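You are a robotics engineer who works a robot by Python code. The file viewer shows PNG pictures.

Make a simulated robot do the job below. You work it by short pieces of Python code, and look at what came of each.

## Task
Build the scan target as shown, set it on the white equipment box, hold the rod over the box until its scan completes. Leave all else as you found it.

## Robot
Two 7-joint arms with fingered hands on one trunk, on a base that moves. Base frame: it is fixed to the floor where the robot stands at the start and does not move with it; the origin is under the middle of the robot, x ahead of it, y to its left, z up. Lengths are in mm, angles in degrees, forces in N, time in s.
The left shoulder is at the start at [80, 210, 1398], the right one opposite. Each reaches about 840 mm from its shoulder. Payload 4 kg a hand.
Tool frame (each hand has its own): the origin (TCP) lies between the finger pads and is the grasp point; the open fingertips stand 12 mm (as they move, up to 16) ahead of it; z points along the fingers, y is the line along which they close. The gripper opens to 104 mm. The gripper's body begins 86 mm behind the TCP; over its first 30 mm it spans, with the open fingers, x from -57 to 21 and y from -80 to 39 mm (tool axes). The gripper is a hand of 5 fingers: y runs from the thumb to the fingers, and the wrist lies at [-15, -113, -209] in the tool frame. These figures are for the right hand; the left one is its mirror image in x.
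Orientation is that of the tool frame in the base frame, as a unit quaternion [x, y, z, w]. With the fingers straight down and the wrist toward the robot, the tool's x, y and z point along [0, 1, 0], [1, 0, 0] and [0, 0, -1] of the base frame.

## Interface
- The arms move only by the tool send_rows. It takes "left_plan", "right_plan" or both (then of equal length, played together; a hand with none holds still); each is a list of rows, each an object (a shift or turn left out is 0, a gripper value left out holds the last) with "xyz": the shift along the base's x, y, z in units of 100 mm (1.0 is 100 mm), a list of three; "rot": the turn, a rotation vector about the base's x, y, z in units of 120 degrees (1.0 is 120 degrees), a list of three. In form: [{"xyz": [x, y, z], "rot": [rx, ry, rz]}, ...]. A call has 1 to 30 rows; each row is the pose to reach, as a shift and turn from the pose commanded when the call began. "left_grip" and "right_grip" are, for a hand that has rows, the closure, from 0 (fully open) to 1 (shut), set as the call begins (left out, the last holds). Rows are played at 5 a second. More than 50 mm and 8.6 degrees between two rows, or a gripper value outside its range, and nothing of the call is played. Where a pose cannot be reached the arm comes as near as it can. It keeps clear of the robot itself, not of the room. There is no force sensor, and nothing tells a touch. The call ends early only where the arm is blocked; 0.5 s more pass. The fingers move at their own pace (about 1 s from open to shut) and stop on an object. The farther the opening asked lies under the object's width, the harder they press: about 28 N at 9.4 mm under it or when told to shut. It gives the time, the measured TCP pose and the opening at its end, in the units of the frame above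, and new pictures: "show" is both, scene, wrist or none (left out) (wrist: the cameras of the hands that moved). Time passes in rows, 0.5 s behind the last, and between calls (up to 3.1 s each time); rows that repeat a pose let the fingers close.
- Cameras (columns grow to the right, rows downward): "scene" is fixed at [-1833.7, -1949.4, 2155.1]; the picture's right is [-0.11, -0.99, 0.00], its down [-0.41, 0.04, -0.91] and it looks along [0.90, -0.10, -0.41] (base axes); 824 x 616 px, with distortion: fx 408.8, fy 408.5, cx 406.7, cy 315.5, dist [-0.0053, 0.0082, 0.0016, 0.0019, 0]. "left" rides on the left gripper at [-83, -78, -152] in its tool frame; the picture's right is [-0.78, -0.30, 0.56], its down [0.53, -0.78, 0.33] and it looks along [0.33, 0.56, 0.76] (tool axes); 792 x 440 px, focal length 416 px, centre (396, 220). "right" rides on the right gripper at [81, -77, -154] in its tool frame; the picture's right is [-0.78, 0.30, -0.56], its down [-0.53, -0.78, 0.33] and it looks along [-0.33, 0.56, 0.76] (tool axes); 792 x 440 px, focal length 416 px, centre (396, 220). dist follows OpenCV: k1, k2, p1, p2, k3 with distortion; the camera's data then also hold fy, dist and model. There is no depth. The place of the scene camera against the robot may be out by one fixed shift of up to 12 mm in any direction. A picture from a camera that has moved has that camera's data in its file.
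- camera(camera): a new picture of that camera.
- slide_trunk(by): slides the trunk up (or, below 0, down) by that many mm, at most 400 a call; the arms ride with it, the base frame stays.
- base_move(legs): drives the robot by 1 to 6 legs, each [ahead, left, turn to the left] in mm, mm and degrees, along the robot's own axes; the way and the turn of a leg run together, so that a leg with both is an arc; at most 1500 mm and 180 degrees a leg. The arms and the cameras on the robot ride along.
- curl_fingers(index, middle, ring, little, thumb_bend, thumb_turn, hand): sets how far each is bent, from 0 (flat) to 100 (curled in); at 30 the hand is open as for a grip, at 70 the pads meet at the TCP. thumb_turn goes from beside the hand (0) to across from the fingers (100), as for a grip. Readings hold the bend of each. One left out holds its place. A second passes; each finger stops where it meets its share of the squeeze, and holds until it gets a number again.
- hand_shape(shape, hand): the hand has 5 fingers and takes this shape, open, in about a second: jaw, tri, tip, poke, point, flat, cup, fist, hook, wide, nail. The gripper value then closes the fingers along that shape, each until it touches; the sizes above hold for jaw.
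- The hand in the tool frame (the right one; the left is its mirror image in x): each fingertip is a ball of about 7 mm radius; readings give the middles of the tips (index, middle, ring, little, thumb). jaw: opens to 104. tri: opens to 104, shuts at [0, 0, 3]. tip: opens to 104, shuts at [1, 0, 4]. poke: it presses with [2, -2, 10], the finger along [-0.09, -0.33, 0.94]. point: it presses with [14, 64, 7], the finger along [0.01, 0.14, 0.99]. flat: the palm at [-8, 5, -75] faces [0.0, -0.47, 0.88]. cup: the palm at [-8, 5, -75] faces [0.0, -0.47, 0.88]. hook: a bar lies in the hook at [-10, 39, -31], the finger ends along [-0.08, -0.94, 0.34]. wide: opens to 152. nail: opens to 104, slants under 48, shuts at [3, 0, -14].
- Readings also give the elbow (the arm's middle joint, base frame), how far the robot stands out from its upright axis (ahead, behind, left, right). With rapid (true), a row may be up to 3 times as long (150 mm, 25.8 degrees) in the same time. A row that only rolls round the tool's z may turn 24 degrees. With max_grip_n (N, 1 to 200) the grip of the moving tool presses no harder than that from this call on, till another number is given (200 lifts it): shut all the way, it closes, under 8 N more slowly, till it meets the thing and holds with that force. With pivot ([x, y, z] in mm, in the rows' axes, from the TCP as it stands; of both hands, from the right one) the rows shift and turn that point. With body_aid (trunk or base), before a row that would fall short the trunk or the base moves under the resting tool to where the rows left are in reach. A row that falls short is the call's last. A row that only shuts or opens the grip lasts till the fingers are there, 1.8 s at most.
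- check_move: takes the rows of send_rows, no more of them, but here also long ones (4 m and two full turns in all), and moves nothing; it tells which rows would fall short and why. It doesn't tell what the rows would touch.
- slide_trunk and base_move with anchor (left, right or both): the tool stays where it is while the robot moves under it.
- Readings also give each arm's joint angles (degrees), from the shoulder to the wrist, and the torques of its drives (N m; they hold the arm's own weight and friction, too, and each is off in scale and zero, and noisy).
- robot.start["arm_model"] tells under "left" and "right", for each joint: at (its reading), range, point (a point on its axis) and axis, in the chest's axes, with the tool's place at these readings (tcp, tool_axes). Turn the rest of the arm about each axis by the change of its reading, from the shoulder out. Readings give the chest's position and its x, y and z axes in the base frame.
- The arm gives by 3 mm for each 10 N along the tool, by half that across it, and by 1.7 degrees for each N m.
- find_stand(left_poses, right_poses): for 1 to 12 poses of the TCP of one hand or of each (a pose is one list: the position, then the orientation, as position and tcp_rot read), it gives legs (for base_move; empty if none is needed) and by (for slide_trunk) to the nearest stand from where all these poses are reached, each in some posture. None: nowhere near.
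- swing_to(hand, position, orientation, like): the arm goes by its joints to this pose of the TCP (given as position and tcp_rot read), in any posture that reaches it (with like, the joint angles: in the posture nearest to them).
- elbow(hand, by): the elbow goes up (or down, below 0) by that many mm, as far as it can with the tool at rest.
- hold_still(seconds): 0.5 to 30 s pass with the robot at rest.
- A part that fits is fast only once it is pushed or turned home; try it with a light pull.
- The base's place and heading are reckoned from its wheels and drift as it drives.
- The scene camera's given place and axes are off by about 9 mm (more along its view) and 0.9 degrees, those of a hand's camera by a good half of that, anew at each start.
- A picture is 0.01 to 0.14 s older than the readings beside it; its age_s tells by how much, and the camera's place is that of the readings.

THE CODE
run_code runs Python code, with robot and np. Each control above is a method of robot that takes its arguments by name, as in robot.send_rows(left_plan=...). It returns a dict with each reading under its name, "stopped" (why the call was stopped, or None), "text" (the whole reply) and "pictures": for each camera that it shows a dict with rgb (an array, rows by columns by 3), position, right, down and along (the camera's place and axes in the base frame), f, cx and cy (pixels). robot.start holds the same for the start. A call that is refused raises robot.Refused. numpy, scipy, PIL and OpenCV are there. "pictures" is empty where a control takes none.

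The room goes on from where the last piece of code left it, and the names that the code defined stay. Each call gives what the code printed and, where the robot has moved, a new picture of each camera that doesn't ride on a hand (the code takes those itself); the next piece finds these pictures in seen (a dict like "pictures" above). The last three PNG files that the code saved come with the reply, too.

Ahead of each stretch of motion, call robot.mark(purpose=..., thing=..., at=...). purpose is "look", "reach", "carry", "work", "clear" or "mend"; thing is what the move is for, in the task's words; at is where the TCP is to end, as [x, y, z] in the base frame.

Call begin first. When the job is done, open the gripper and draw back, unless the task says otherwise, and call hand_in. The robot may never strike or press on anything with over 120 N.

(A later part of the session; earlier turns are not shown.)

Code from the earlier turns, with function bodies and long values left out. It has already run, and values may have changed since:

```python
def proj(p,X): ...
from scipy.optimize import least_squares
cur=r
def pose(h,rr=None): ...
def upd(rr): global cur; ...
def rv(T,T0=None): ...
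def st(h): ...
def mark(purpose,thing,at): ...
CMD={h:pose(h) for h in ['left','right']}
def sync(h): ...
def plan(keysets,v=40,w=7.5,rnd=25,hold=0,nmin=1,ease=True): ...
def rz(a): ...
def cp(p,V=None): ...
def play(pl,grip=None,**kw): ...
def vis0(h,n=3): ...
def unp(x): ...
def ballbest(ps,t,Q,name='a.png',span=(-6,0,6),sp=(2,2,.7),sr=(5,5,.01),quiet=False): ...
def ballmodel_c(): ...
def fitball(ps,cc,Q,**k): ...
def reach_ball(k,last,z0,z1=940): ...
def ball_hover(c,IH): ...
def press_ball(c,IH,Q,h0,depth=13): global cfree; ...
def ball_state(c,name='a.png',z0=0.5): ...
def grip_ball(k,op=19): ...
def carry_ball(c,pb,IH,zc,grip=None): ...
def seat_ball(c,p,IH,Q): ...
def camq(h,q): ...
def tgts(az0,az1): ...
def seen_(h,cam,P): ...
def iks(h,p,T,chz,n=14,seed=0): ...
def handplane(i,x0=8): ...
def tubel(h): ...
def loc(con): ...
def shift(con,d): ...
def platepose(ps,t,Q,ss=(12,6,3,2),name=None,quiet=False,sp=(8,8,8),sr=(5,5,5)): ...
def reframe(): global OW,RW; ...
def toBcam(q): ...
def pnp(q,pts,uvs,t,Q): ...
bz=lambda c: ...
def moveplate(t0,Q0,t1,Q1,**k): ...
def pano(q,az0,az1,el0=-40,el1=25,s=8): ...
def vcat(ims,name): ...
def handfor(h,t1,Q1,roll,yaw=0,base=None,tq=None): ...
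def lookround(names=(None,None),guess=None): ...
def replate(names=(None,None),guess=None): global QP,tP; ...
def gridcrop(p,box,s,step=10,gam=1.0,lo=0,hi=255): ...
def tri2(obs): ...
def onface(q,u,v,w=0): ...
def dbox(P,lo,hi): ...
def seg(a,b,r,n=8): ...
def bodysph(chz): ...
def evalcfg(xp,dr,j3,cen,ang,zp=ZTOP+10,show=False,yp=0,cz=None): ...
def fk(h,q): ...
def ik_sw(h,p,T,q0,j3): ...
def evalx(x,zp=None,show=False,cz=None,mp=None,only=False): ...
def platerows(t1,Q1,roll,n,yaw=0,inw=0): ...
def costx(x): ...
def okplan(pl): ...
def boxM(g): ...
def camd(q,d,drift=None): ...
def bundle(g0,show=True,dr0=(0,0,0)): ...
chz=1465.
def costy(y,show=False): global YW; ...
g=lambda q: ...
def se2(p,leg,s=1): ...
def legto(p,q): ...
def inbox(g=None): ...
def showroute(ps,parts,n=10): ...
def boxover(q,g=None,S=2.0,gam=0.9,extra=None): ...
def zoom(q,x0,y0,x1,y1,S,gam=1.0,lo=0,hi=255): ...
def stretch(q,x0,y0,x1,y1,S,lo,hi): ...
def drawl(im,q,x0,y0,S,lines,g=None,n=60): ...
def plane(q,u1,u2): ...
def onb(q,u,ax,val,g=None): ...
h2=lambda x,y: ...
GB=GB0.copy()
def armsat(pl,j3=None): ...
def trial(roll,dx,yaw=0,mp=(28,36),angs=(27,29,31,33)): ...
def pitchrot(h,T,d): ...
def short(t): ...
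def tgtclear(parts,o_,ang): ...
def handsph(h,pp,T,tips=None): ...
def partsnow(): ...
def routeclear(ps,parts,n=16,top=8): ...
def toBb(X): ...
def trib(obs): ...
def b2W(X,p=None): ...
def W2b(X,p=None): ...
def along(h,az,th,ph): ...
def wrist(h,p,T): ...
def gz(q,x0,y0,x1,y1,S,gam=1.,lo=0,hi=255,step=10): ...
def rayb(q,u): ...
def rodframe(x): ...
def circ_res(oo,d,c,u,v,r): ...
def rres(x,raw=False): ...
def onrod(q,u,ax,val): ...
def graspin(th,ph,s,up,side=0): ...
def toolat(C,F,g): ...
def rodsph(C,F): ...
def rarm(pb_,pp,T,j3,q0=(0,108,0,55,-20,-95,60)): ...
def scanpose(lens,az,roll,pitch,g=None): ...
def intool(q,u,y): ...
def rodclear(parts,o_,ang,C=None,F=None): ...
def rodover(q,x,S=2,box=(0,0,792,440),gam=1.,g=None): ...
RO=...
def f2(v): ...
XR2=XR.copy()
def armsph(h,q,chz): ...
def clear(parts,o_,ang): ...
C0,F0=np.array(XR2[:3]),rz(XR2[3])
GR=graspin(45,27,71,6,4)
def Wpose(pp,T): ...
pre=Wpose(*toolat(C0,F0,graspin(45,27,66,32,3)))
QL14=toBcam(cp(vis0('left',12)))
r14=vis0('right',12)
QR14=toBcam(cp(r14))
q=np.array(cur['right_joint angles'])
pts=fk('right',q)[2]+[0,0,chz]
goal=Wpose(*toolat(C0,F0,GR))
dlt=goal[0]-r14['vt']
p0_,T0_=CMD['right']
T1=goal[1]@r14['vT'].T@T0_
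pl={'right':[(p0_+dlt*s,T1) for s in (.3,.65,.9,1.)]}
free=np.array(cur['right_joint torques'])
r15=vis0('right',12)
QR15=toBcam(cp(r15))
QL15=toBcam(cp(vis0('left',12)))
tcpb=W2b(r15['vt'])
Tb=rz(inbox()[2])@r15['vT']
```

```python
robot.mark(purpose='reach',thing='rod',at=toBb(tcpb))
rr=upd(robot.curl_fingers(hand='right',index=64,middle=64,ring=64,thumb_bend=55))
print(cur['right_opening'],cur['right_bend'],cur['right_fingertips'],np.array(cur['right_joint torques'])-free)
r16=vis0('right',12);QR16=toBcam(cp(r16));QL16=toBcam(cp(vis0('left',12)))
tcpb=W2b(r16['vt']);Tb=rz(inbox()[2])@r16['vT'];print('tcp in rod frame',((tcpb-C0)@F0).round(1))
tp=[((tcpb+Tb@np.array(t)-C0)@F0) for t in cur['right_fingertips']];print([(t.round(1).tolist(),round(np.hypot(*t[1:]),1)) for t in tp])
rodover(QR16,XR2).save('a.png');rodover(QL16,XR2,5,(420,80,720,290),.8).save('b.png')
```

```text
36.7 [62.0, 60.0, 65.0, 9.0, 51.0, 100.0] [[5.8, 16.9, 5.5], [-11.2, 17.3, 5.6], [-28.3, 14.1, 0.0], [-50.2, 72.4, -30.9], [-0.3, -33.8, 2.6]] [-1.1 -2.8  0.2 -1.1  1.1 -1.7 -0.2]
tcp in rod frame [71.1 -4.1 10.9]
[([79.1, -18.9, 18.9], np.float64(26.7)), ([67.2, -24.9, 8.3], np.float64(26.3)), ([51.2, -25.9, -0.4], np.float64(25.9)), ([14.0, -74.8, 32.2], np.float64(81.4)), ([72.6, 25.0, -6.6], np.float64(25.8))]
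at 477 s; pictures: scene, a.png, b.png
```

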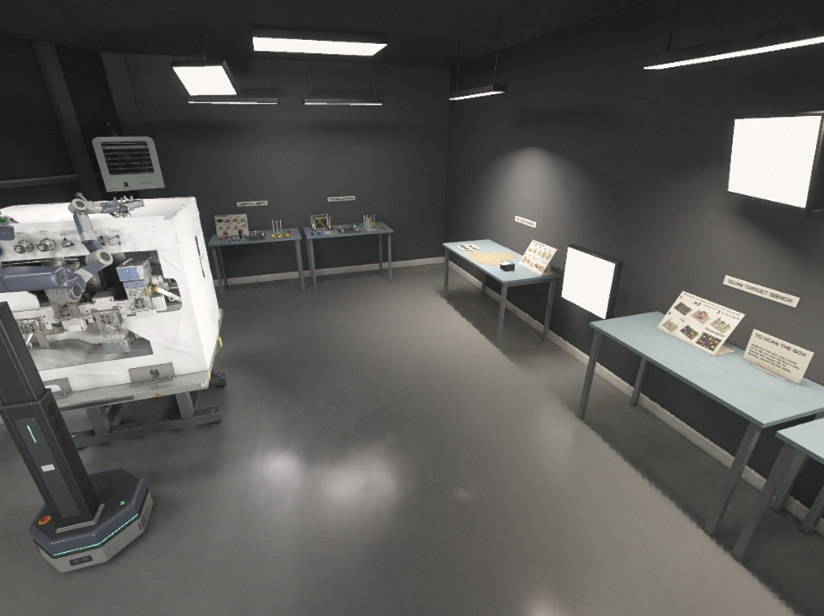

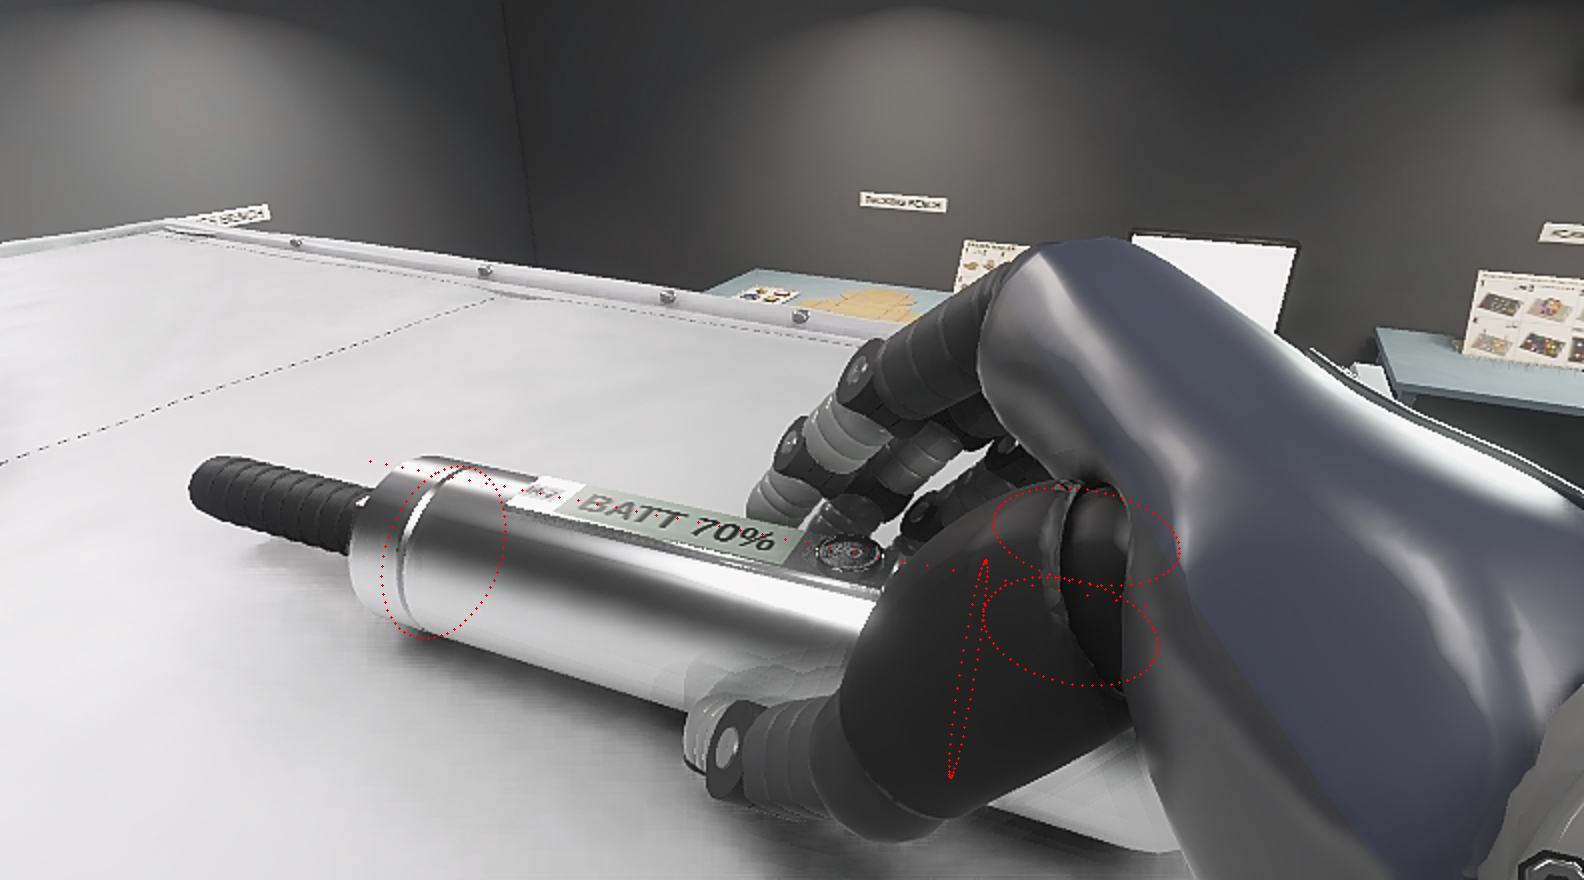

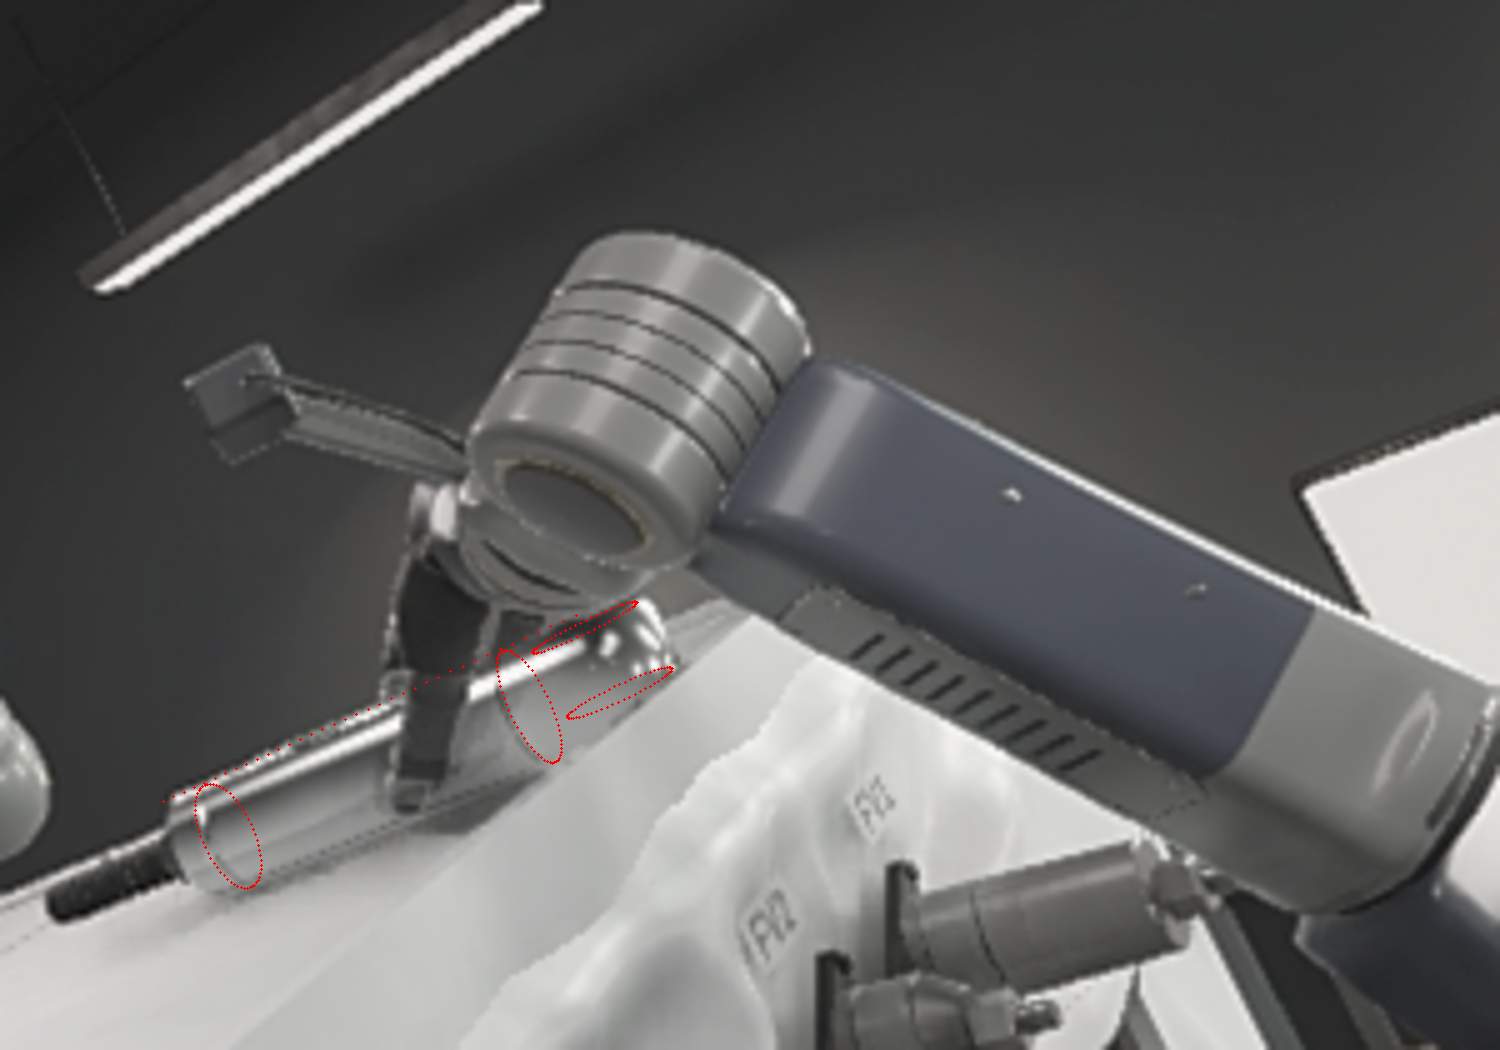

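```python
p0_,T0_=CMD['right']
pl={'right':[(p0_+np.array([-2,0,18.])*s,T0_) for s in (.2,.5,.85,1.)]};okplan(pl)
mark('carry','rod',pl['right'][-1][0])
rr=play(pl);st('right');print(cur['right_opening'],cur['right_bend'],cur['right_fingertips'],np.array(cur['right_joint torques'])-free)
r17=vis0('right',12);QR17=toBcam(cp(r17));QL17=toBcam(cp(vis0('left',12)))
zoom(QR17,0,0,792,440,2).save('a.png');gz(QL17,420,150,600,290,8,.8).save('b.png');gz(QR17,80,190,460,380,4,1.2).save('c.png')
```

```text
right tcp [ 683.7 -334.9 1740.6] rot [ 17.9 -50.9 -64.6] open 17.3 q [10.6, 110.0, -24.1, 43.9, -18.0, -88.9, 70.0] t 478.1
17.3 [72.0, 68.0, 63.0, 9.0, 53.0, 100.0] [[4.6, 6.8, 0.5], [-10.0, 11.6, 1.9], [-27.4, 16.1, 1.0], [-50.2, 72.4, -30.9], [-0.3, -26.7, 1.9]] [ 0.9 -1.  -0.  -0.8  0.  -0.8 -0.2]
at 478 s; pictures: scene, a.png, b.png, c.png
```

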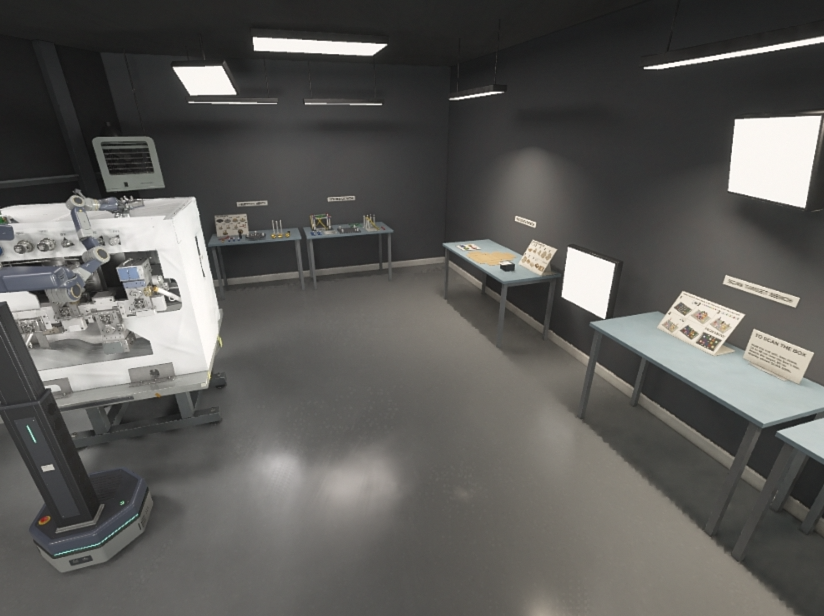

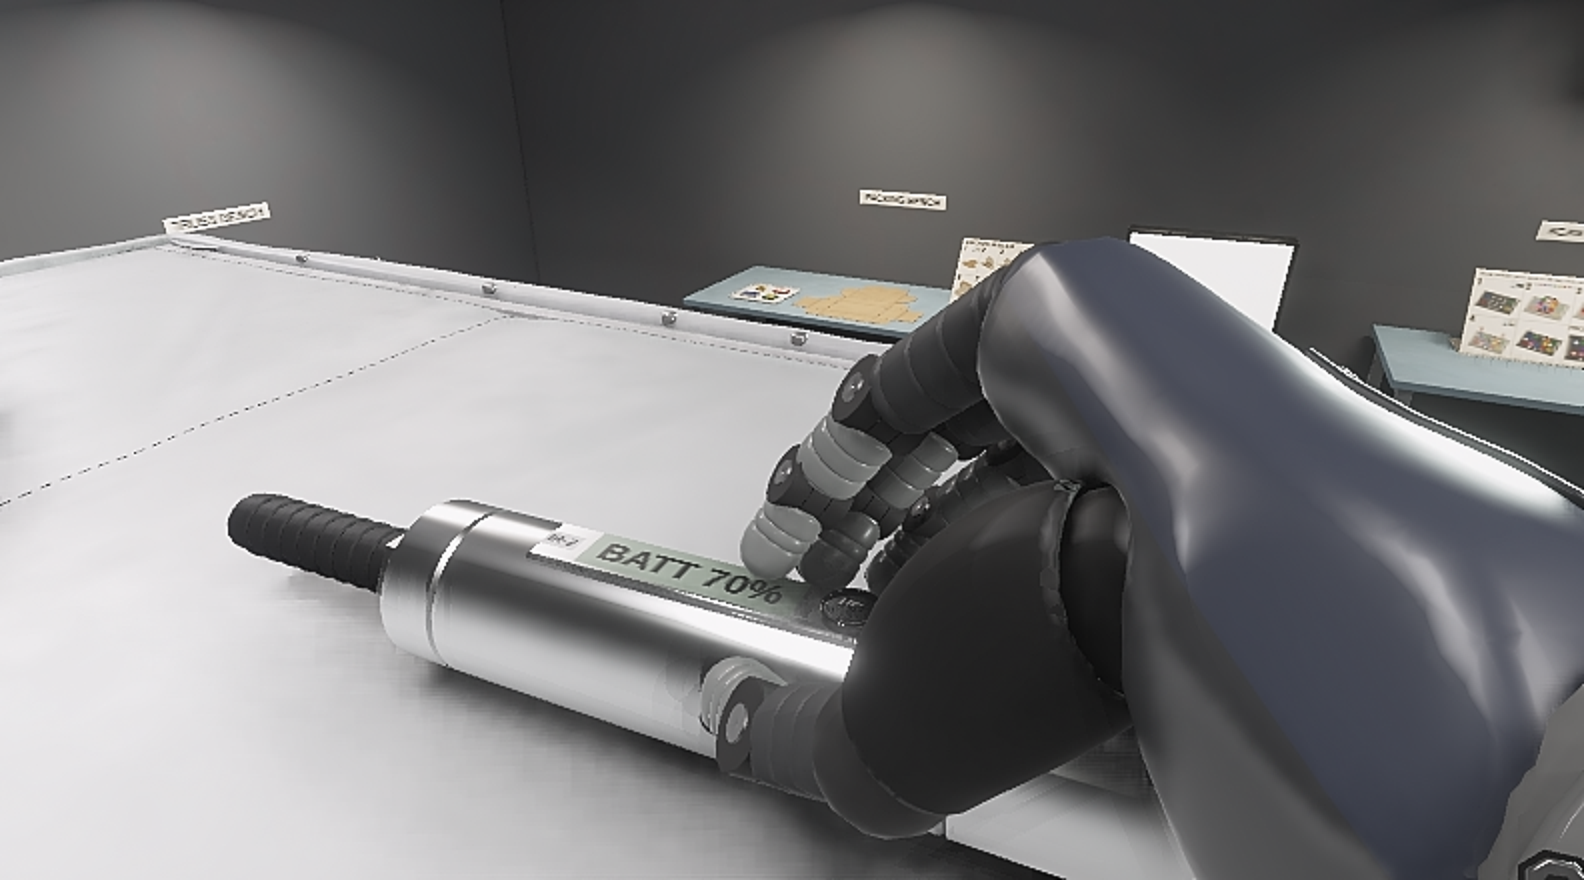

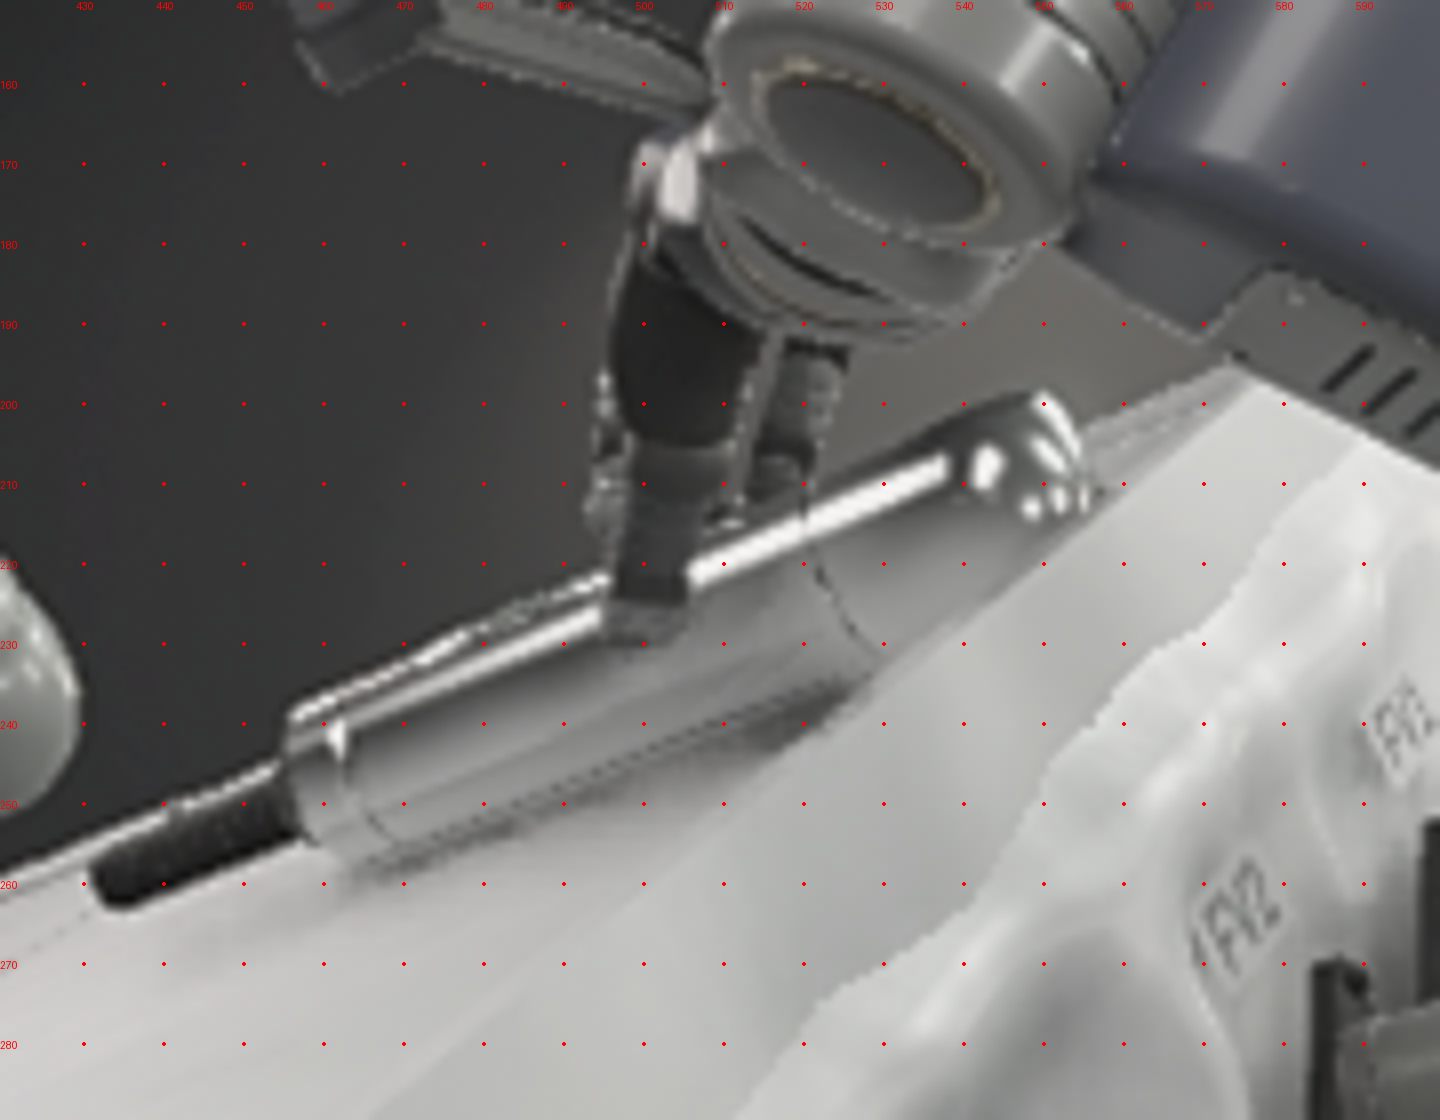

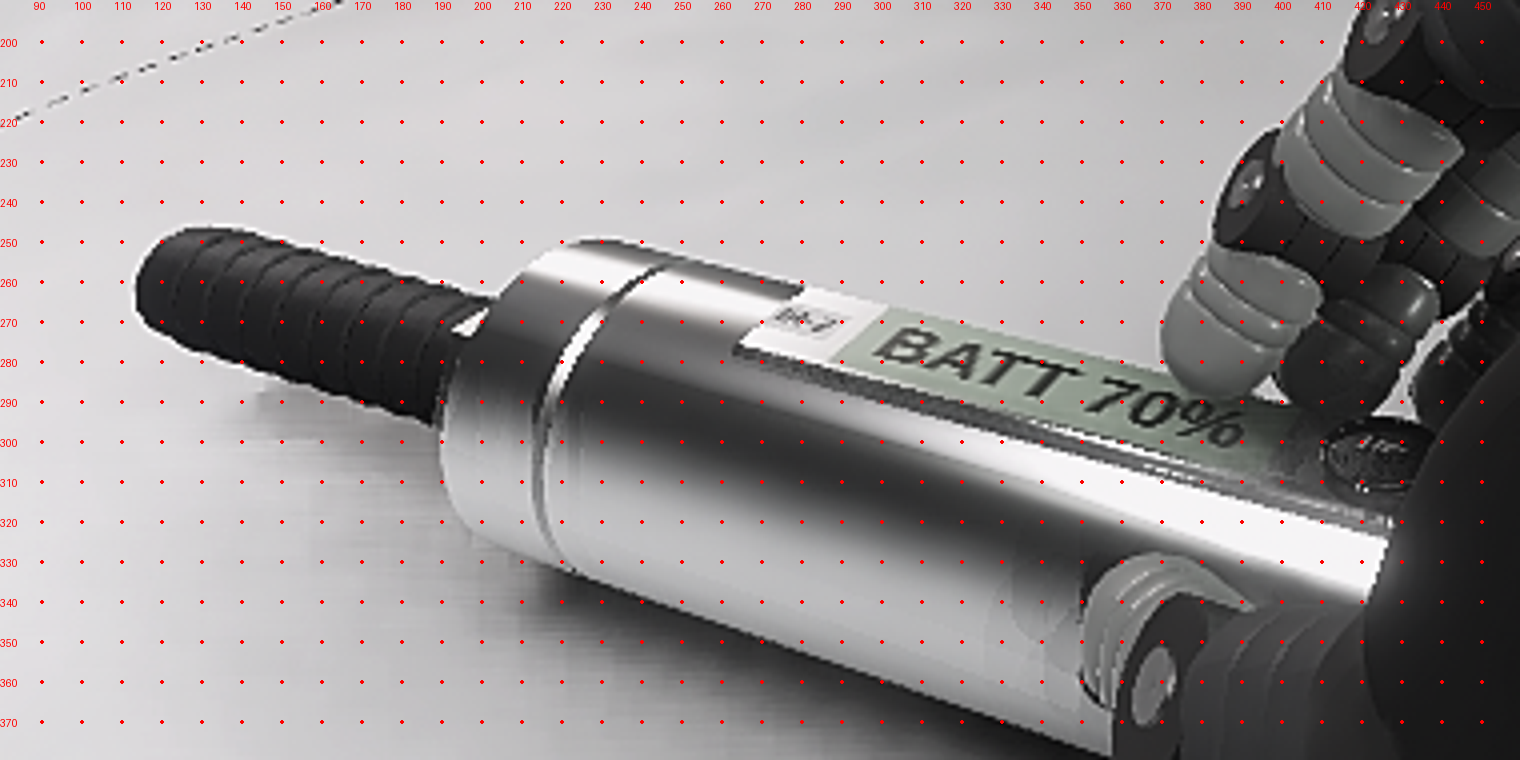

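```python
robot.mark(purpose='mend',thing='rod',at=toBb(W2b(pose('right')[0])))
rr=upd(robot.curl_fingers(hand='right',index=45,middle=45,ring=46,little=0,thumb_bend=48))
print(cur['right_opening'],cur['right_bend'],cur['right_fingertips'],np.array(cur['right_joint torques'])-free)
r18=vis0('right',12);QR18=toBcam(cp(r18));QL18=toBcam(cp(vis0('left',12)))
rodover(QR18,XR2).save('a.png');gz(QL18,420,170,600,290,8,.8).save('b.png');gz(QR18,100,220,460,400,4.3,1.2).save('c.png')
```

```text
60.9 [45.0, 45.0, 46.0, 0.0, 46.0, 99.0] [[6.6, 39.0, 2.8], [-11.6, 38.9, 3.7], [-27.5, 38.5, -0.3], [-52.5, 76.0, -36.0], [0.8, -37.2, 2.8]] [ 0.6  0.7 -0.5  0.3 -0.  -0.1 -0.1]
at 479 s; pictures: scene, a.png, b.png, c.png
```

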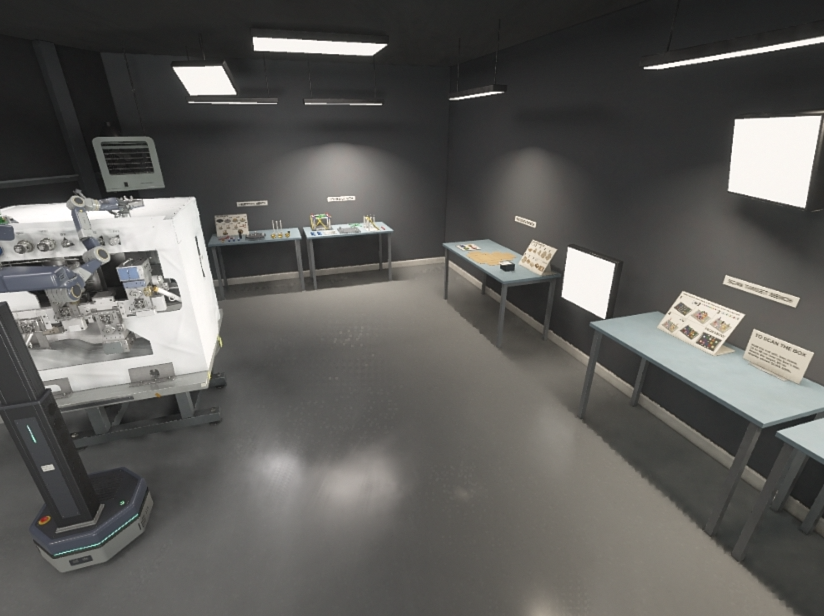

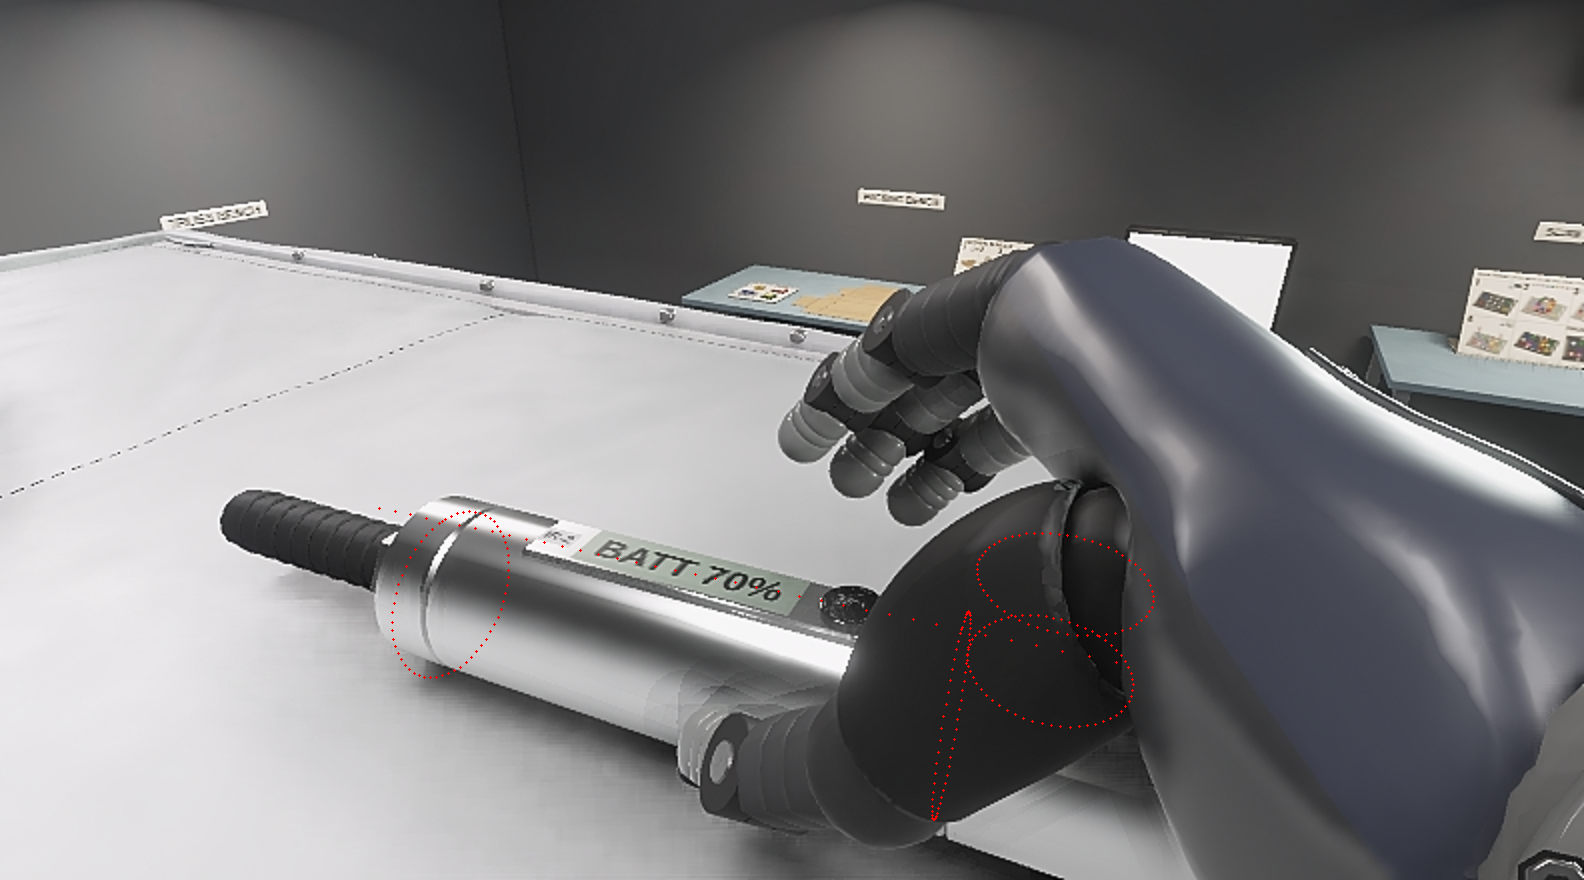

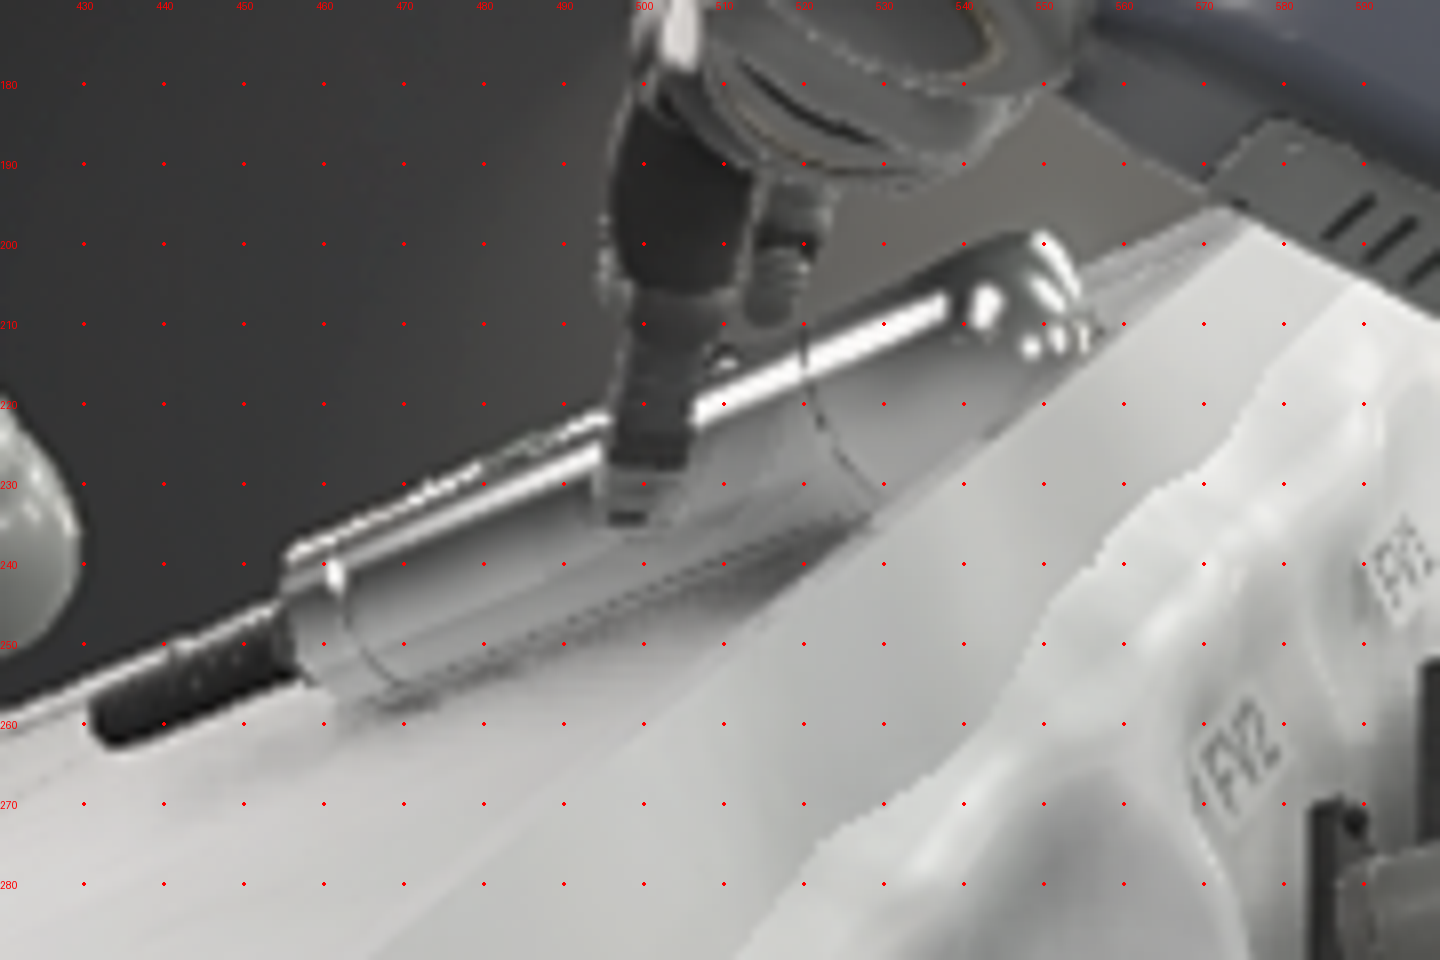

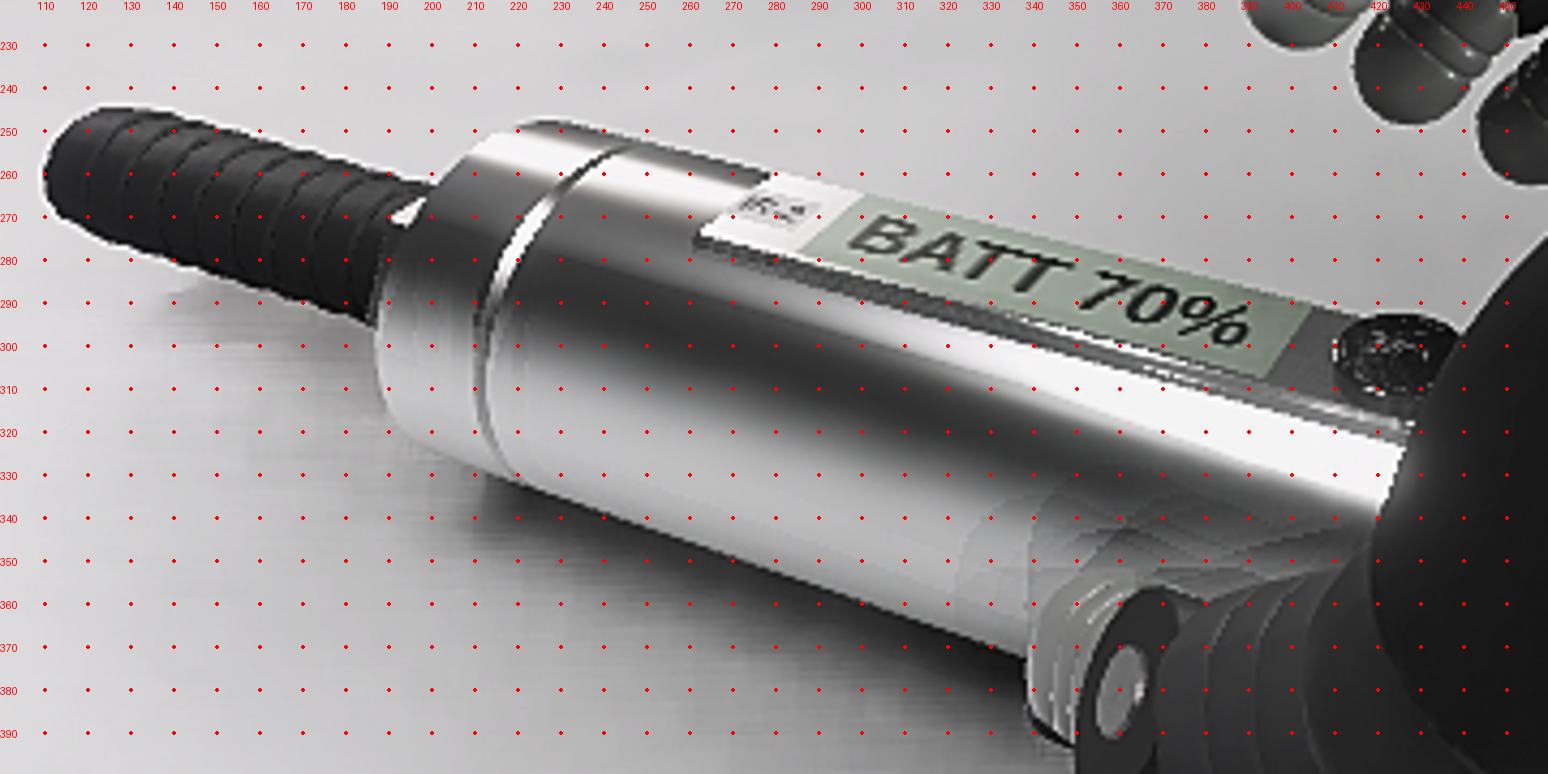

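```python
C,F=rodframe(XR2);DSP=[onrod(QR14,u,2,23) for u in [(288,263),(274.5,276),(387,281.5),(378,297)]];print(DSP)
def fitrod(q,cyl,r2,dsp,x0,free=(0,1,3),extra=None):
    global RO
    RO=dict(cyl=[(q,u) for u in cyl],r2=[(q,u) for u in r2]);M,o=boxM(GB)
    def f(v):
        x=x0.copy();x[list(free)]=v;C,F=rodframe(x)
        e=[np.ravel(proj(q,o+M@(C+F@P)))-u for P,u in zip(DSP,dsp) if u is not None]
        return np.r_[rres(x)[:-2],np.ravel(e)]
    so=least_squares(f,x0[list(free)],loss='soft_l1');x=x0.copy();x[list(free)]=so.x;print('rod',x[:6].round(1),'rms %.2f'%np.sqrt(np.mean(so.fun**2)));return x
a_=([(232,247.8),(277,259),(222,333),(280,354.3),(335,371.8)],[(243,254.5),(230,262),(215,280),(211.5,298),(212.5,315),(219,329)],[(300.5,265),(286.5,277.5),(404,290.5),(394.5,307.5)])
XR3=fitrod(QR18,*a_,XR2);_=fitrod(QR18,*a_,XR2,free=(0,1,2,3,4,5))
C1,F1=np.array(XR3[:3]),rz(XR3[3])
HP={'ltip':((-52.5,76,-36),7),'lmid':((-50,58,-47),8.5),'lbase':((-47,38,-60),9.5),'palm1':((-52,20,-78),6),'palm2':((-53,3,-92),6),'palm3':((-50,-20,-105),6),'palm4':((-30,5,-78),3),'rmid':((-28,45,-18),9),'rprox':((-28,42,-42),9.5),'tjoint':((0,-43,-15),10),'tmid':((0,-42,-50),16)}
def gcheck(th,ph,s,up,side,thumb=-35.5):
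    g=graspin(th,ph,s,up,side);out={}
    tips={'i':(6,39,4),'m':(-11,39,4),'r':(-27.5,38.5,0),'t':(0,thumb,2.8)}
    for k,(P,r) in {**HP,**{k:(v,7) for k,v in tips.items()}}.items():
        X=g[0]+g[1]@np.array(P,float);dr=np.linalg.norm(X-[np.clip(X[0],0,184),0,0])-22-r
        e=np.array([np.hypot(X[0]-11,X[1]+37)-20.3,X[2]-13.6]);dd=(np.linalg.norm(np.maximum(e,0))+min(e.max(),0))-r
        out[k]=min((dr,'rod'),(dd,'drum'),(X[2]+21.5-r,'top'))
    ang={}
    for k,P in tips.items():
        h=up+P[0]*np.cos(np.radians(th))-P[2]*np.sin(np.radians(th));ang[k]=round(np.degrees(np.arcsin(h/27))+(-ph if k=='t' else ph))
    H=wrist('right',*g)[2];print((th,ph,s,up,side),'H %.0f'%H,'contacts',ang,[(k,round(v[0]),v[1]) for k,v in sorted(out.items(),key=lambda a:a[1][0])[:6]])
gcheck(45,27,72,7.2,6.5)
for a in [(50,18,80,-2,2),(50,18,90,-2,2),(52,18,82,-2,2),(55,18,80,-2,2),(52,15,82,-3,2),(55,15,80,-4,2),(55,12,80,-5,2),(48,18,95,-2,2)]: gcheck(*a)
```

```text
[array([124.9,  -5.4,  23. ]), array([124.8,   6.9,  23. ]), array([69.3, -5.6, 23. ]), array([69.,  7., 23.])]
rod [ 876.3   51.4 1712.2   93.9   -0.    -1.6] rms 1.03
rod [ 873.1   50.8 1713.7   92.8   -0.6    1.1] rms 0.77
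(45, 27, 72, 7.2, 6.5) H 80 contacts {'i': 46, 'm': 20, 'r': 0, 't': -16} [('t', 0, 'rod'), ('rmid', 5, 'drum'), ('tjoint', 9, 'rod'), ('lmid', 12, 'drum'), ('lbase', 12, 'drum'), ('palm1', 14, 'rod')]
(50, 18, 80, -2, 2) H 107 contacts {'i': 15, 'm': -9, 'r': -29, 't': -27} [('lmid', -2, 'drum'), ('t', 0, 'top'), ('rprox', 2, 'drum'), ('lbase', 2, 'drum'), ('palm1', 6, 'rod'), ('tjoint', 8, 'top')]
(50, 18, 90, -2, 2) H 107 contacts {'i': 15, 'm': -9, 'r': -29, 't': -27} [('lmid', -2, 'drum'), ('t', 0, 'top'), ('lbase', 2, 'drum'), ('palm1', 5, 'rod'), ('rprox', 6, 'drum'), ('tjoint', 8, 'top')]
(52, 18, 82, -2, 2) H 112 contacts {'i': 15, 'm': -8, 'r': -27, 't': -27} [('t', 0, 'top'), ('lmid', 0, 'drum'), ('rprox', 4, 'drum'), ('lbase', 5, 'drum'), ('palm1', 8, 'rod'), ('tjoint', 8, 'top')]
(55, 18, 80, -2, 2) H 118 contacts {'i': 14, 'm': -7, 'r': -23, 't': -27} [('t', 0, 'top'), ('lmid', 4, 'drum'), ('rprox', 6, 'drum'), ('rmid', 7, 'drum'), ('lbase', 8, 'drum'), ('tjoint', 9, 'top')]
(52, 15, 82, -3, 2) H 119 contacts {'i': 10, 'm': -14, 'r': -33, 't': -26} [('lmid', -3, 'drum'), ('t', 1, 'top'), ('rprox', 1, 'drum'), ('lbase', 2, 'drum'), ('r', 6, 'top'), ('palm1', 7, 'rod')]
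(55, 15, 80, -4, 2) H 124 contacts {'i': 7, 'm': -15, 'r': -32, 't': -28} [('lmid', -1, 'drum'), ('t', 0, 'top'), ('rprox', 2, 'drum'), ('lbase', 5, 'drum'), ('r', 6, 'top'), ('rmid', 8, 'drum')]
(55, 12, 80, -5, 2) H 131 contacts {'i': 2, 'm': -21, 'r': -38, 't': -28} [('lmid', -5, 'drum'), ('rprox', -1, 'drum'), ('t', 0, 'top'), ('lbase', 2, 'drum'), ('r', 3, 'top'), ('rmid', 8, 'drum')]
(48, 18, 95, -2, 2) H 102 contacts {'i': 16, 'm': -9, 'r': -31, 't': -27} [('lmid', -2, 'drum'), ('lbase', 0, 'drum'), ('t', 0, 'top'), ('palm1', 3, 'rod'), ('palm2', 4, 'rod'), ('tjoint', 8, 'top')]
at 479 s; pictures: none, as the robot has not moved
```

```python
gcheck(51,20,82,-1,3,-37.2)
C1=np.array([875.3,51.3,1712.5]);F1=rz(93.5)
GR=graspin(51,20,82,-1,3);goalb=toolat(C1,F1,GR);r_=rarm(inbox(),*goalb,-24);print(r_[0].round(),sorted([(round(v),k) for k,v in r_[3].items()])[:5])
def relpose(goal,rv_):
    p0_,T0_=CMD['right'];return p0_+goal[0]-rv_['vt'],goal[1]@rv_['vT'].T@T0_
tcpb=W2b(r18['vt']);print('now',((tcpb-C1)@F1).round(1))
keys=[graspin(47,24.5,75,23,3),graspin(49.5,21.5,80,14,3),graspin(51,20,82,6,3),graspin(51,20,82,1.5,3),graspin(51,20,82,0,3)]
pl={'right':[relpose(Wpose(*toolat(C1,F1,g)),r18) for g in keys]};okplan(pl)
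mark('mend','rod',pl['right'][-1][0]);free=np.array(cur['right_joint torques'])
rr=play(pl);st('right');print(np.array(cur['right_joint torques'])-free,cur['right_bend'],cur['right_fingertips'])
r19=vis0('right',12);QR19=toBcam(cp(r19));QL19=toBcam(cp(vis0('left',12)))
tcpb=W2b(r19['vt']);Tb=rz(inbox()[2])@r19['vT'];print('tcp in rod frame',((tcpb-C1)@F1).round(1),GR[0].round(1),rv(F1.T@Tb,GR[1]))
print([((tcpb+Tb@np.array(t)-C1)@F1).round(1).tolist() for t in cur['right_fingertips']])
x_=XR3.copy();x_[:3]=C1;x_[3]=93.5
rodover(QR19,x_).save('a.png');rodover(QL19,x_,5,(420,80,720,290),.8).save('b.png')
```

```text
(51, 20, 82, -1, 3) H 105 contacts {'i': 19, 'm': -4, 'r': -23, 't': -27} [('t', 0, 'top'), ('lmid', 3, 'drum'), ('rprox', 6, 'drum'), ('lbase', 6, 'drum'), ('tjoint', 8, 'top'), ('palm1', 8, 'rod')]
[  4. 117. -24.  23. -23. -89.  76.] [(7, 'rhand/box'), (21, 'rhand/lip'), (32, 'rfore/lip'), (39, 'rwrist/lip'), (48, 'rfore/box')]
now [73.4 -2.4 25.8]
right hand would fall short: row 2, 3, 4, 5 (row 2: the arm would meet the robot's body; short by 8.0 mm and 3.0 degrees; another posture of the arm reaches the last pose; with body_aid the robot looks for a place from which the rows are in reach)
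right fingertips at the last pose, as now bent (base frame): [[826.0, -631.0, 1727.0], [814.0, -638.0, 1717.0], [800.0, -643.0, 1711.0], [764.0, -682.0, 1734.0], [807.0, -563.0, 1699.0]]
Traceback (most recent call last):
  File "code210", line 8, in <module>
    pl={'right':[relpose(Wpose(*toolat(C1,F1,g)),r18) for g in keys]};okplan(pl)
                                                                      ~~~~~~^^^^
  File "code149", line 4, in okplan
    if not t.startswith('every row is in reach'): print(t);raise RuntimeError('short')
                                                           ^^^^^^^^^^^^^^^^^^^^^^^^^^^
RuntimeError: short
at 479 s; pictures: scene
```

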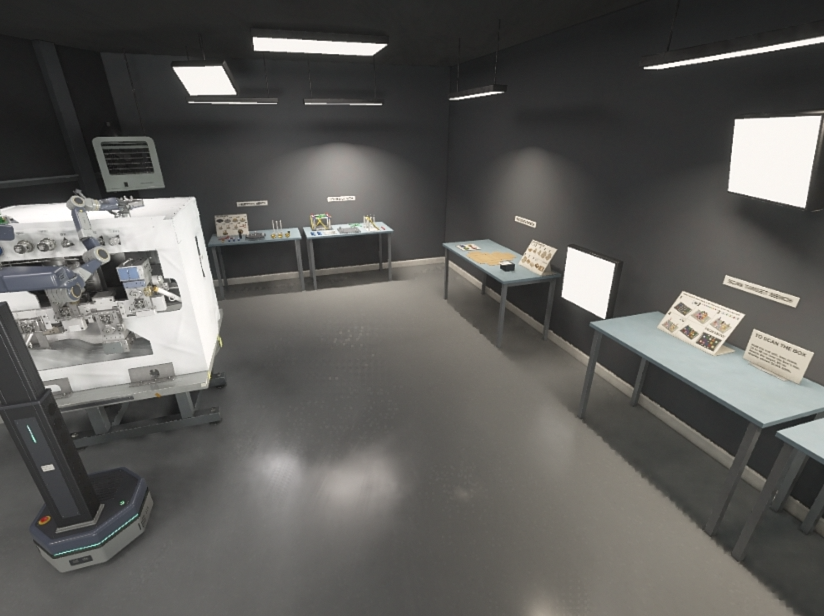

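```python
pb=inbox();nowb=(W2b(pose('right')[0]),rz(pb[2])@pose('right')[1])
for s_ in (82,76):
  gb=toolat(C1,F1,graspin(51,20,s_,-1,3));preb=toolat(C1,F1,graspin(49.5,21.5,s_-2,14,3));lift=(gb[0]+[0,-3,15],gb[1])
  for db in (25,35,45,55):
    for j3 in (-24,-10):
        out=[]
        for P in (nowb,preb,gb,lift):
            q,e,m,c=rarm(pb+[0,db,0],*P,j3);c={k:v for k,v in c.items() if 'hand' not in k};k=min(c,key=c.get);out.append((int(q[0]),int(round(q[1])),k,round(c[k])))
        print(s_,db,j3,out)
```

```text
82 25 -24 [(11, 108, 'rfore/FV1', 37), (6, 114, 'rfore/lip', 31), (6, 113, 'rfore/lip', 24), (5, 116, 'rfore/lip', 36)]
82 25 -10 [(4, 106, 'rfore/lip', 36), (0, 112, 'rfore/lip', 29), (1, 112, 'rfore/lip', 22), (1, 115, 'rfore/lip', 33)]
82 35 -24 [(12, 108, 'rfore/FV1', 29), (7, 113, 'rfore/lip', 28), (7, 112, 'rfore/lip', 21), (7, 115, 'relbow/FV1', 31)]
82 35 -10 [(4, 105, 'rfore/FV2', 30), (1, 111, 'rfore/lip', 25), (2, 110, 'rfore/lip', 18), (1, 114, 'rfore/lip', 29)]
82 45 -24 [(13, 107, 'rfore/FV1', 21), (8, 112, 'relbow/FV1', 19), (8, 111, 'rfore/lip', 17), (8, 114, 'relbow/FV1', 20)]
82 45 -10 [(5, 105, 'rfore/FV2', 22), (1, 110, 'rfore/lip', 21), (2, 109, 'rfore/lip', 14), (2, 112, 'rfore/lip', 25)]
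82 55 -24 [(14, 107, 'rfore/FV1', 14), (9, 111, 'relbow/FV1', 10), (9, 110, 'relbow/FV1', 10), (9, 113, 'relbow/FV1', 10)]
82 55 -10 [(5, 104, 'rfore/FV2', 15), (2, 109, 'rfore/lip', 18), (2, 108, 'rfore/lip', 11), (2, 111, 'rfore/lip', 21)]
76 25 -24 [(11, 108, 'rfore/FV1', 37), (6, 113, 'rfore/lip', 34), (7, 112, 'rfore/lip', 27), (6, 115, 'rfore/lip', 38)]
76 25 -10 [(4, 106, 'rfore/lip', 36), (1, 112, 'rfore/lip', 32), (1, 111, 'rfore/lip', 24), (1, 114, 'rfore/lip', 36)]
76 35 -24 [(12, 108, 'rfore/FV1', 29), (7, 112, 'relbow/FV1', 28), (8, 111, 'rfore/lip', 24), (7, 114, 'relbow/FV1', 29)]
76 35 -10 [(4, 105, 'rfore/FV2', 30), (1, 110, 'rfore/lip', 28), (2, 110, 'rfore/lip', 21), (2, 113, 'rfore/lip', 32)]
76 45 -24 [(13, 107, 'rfore/FV1', 21), (8, 111, 'relbow/FV1', 19), (9, 111, 'relbow/FV1', 18), (8, 114, 'relbow/FV1', 19)]
76 45 -10 [(5, 105, 'rfore/FV2', 22), (1, 110, 'rfore/lip', 25), (2, 109, 'rfore/lip', 18), (2, 112, 'rfore/lip', 28)]
76 55 -24 [(14, 107, 'rfore/FV1', 14), (9, 111, 'relbow/FV1', 10), (10, 110, 'relbow/FV1', 11), (9, 113, 'relbow/FV1', 9)]
76 55 -10 [(5, 104, 'rfore/FV2', 15), (2, 109, 'rfore/lip', 21), (3, 108, 'rfore/lip', 14), (2, 111, 'rfore/lip', 24)]
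at 479 s; pictures: none, as the robot has not moved
```

```python
robot.mark(purpose='mend',thing='rod',at=toBb(W2b(pose('right')[0])))
rr=upd(robot.base_move(legs=[[33,0,0]],anchor='right'));reframe();print(rr['stopped'],inbox());st('right')
r19=vis0('right',12);QR19=toBcam(cp(r19));QL19=toBcam(cp(vis0('left',12)))
x_=XR3.copy();x_[:3]=C1;x_[3]=93.5
rodover(QR19,x_).save('a.png');gz(QR19,100,220,460,400,4.3,1.2).save('b.png');zoom(QL19,440,40,792,340,4,.8).save('c.png')
```

```text
None [ 510.6 -517.1   88.4]
right tcp [ 655.3 -343.9 1736.4] rot [ 17.7 -50.7 -64.4] open 61.2 q [12.9, 107.5, -22.9, 54.0, -17.7, -95.3, 66.8] t 481.1
at 481 s; pictures: scene, a.png, b.png, c.png
```

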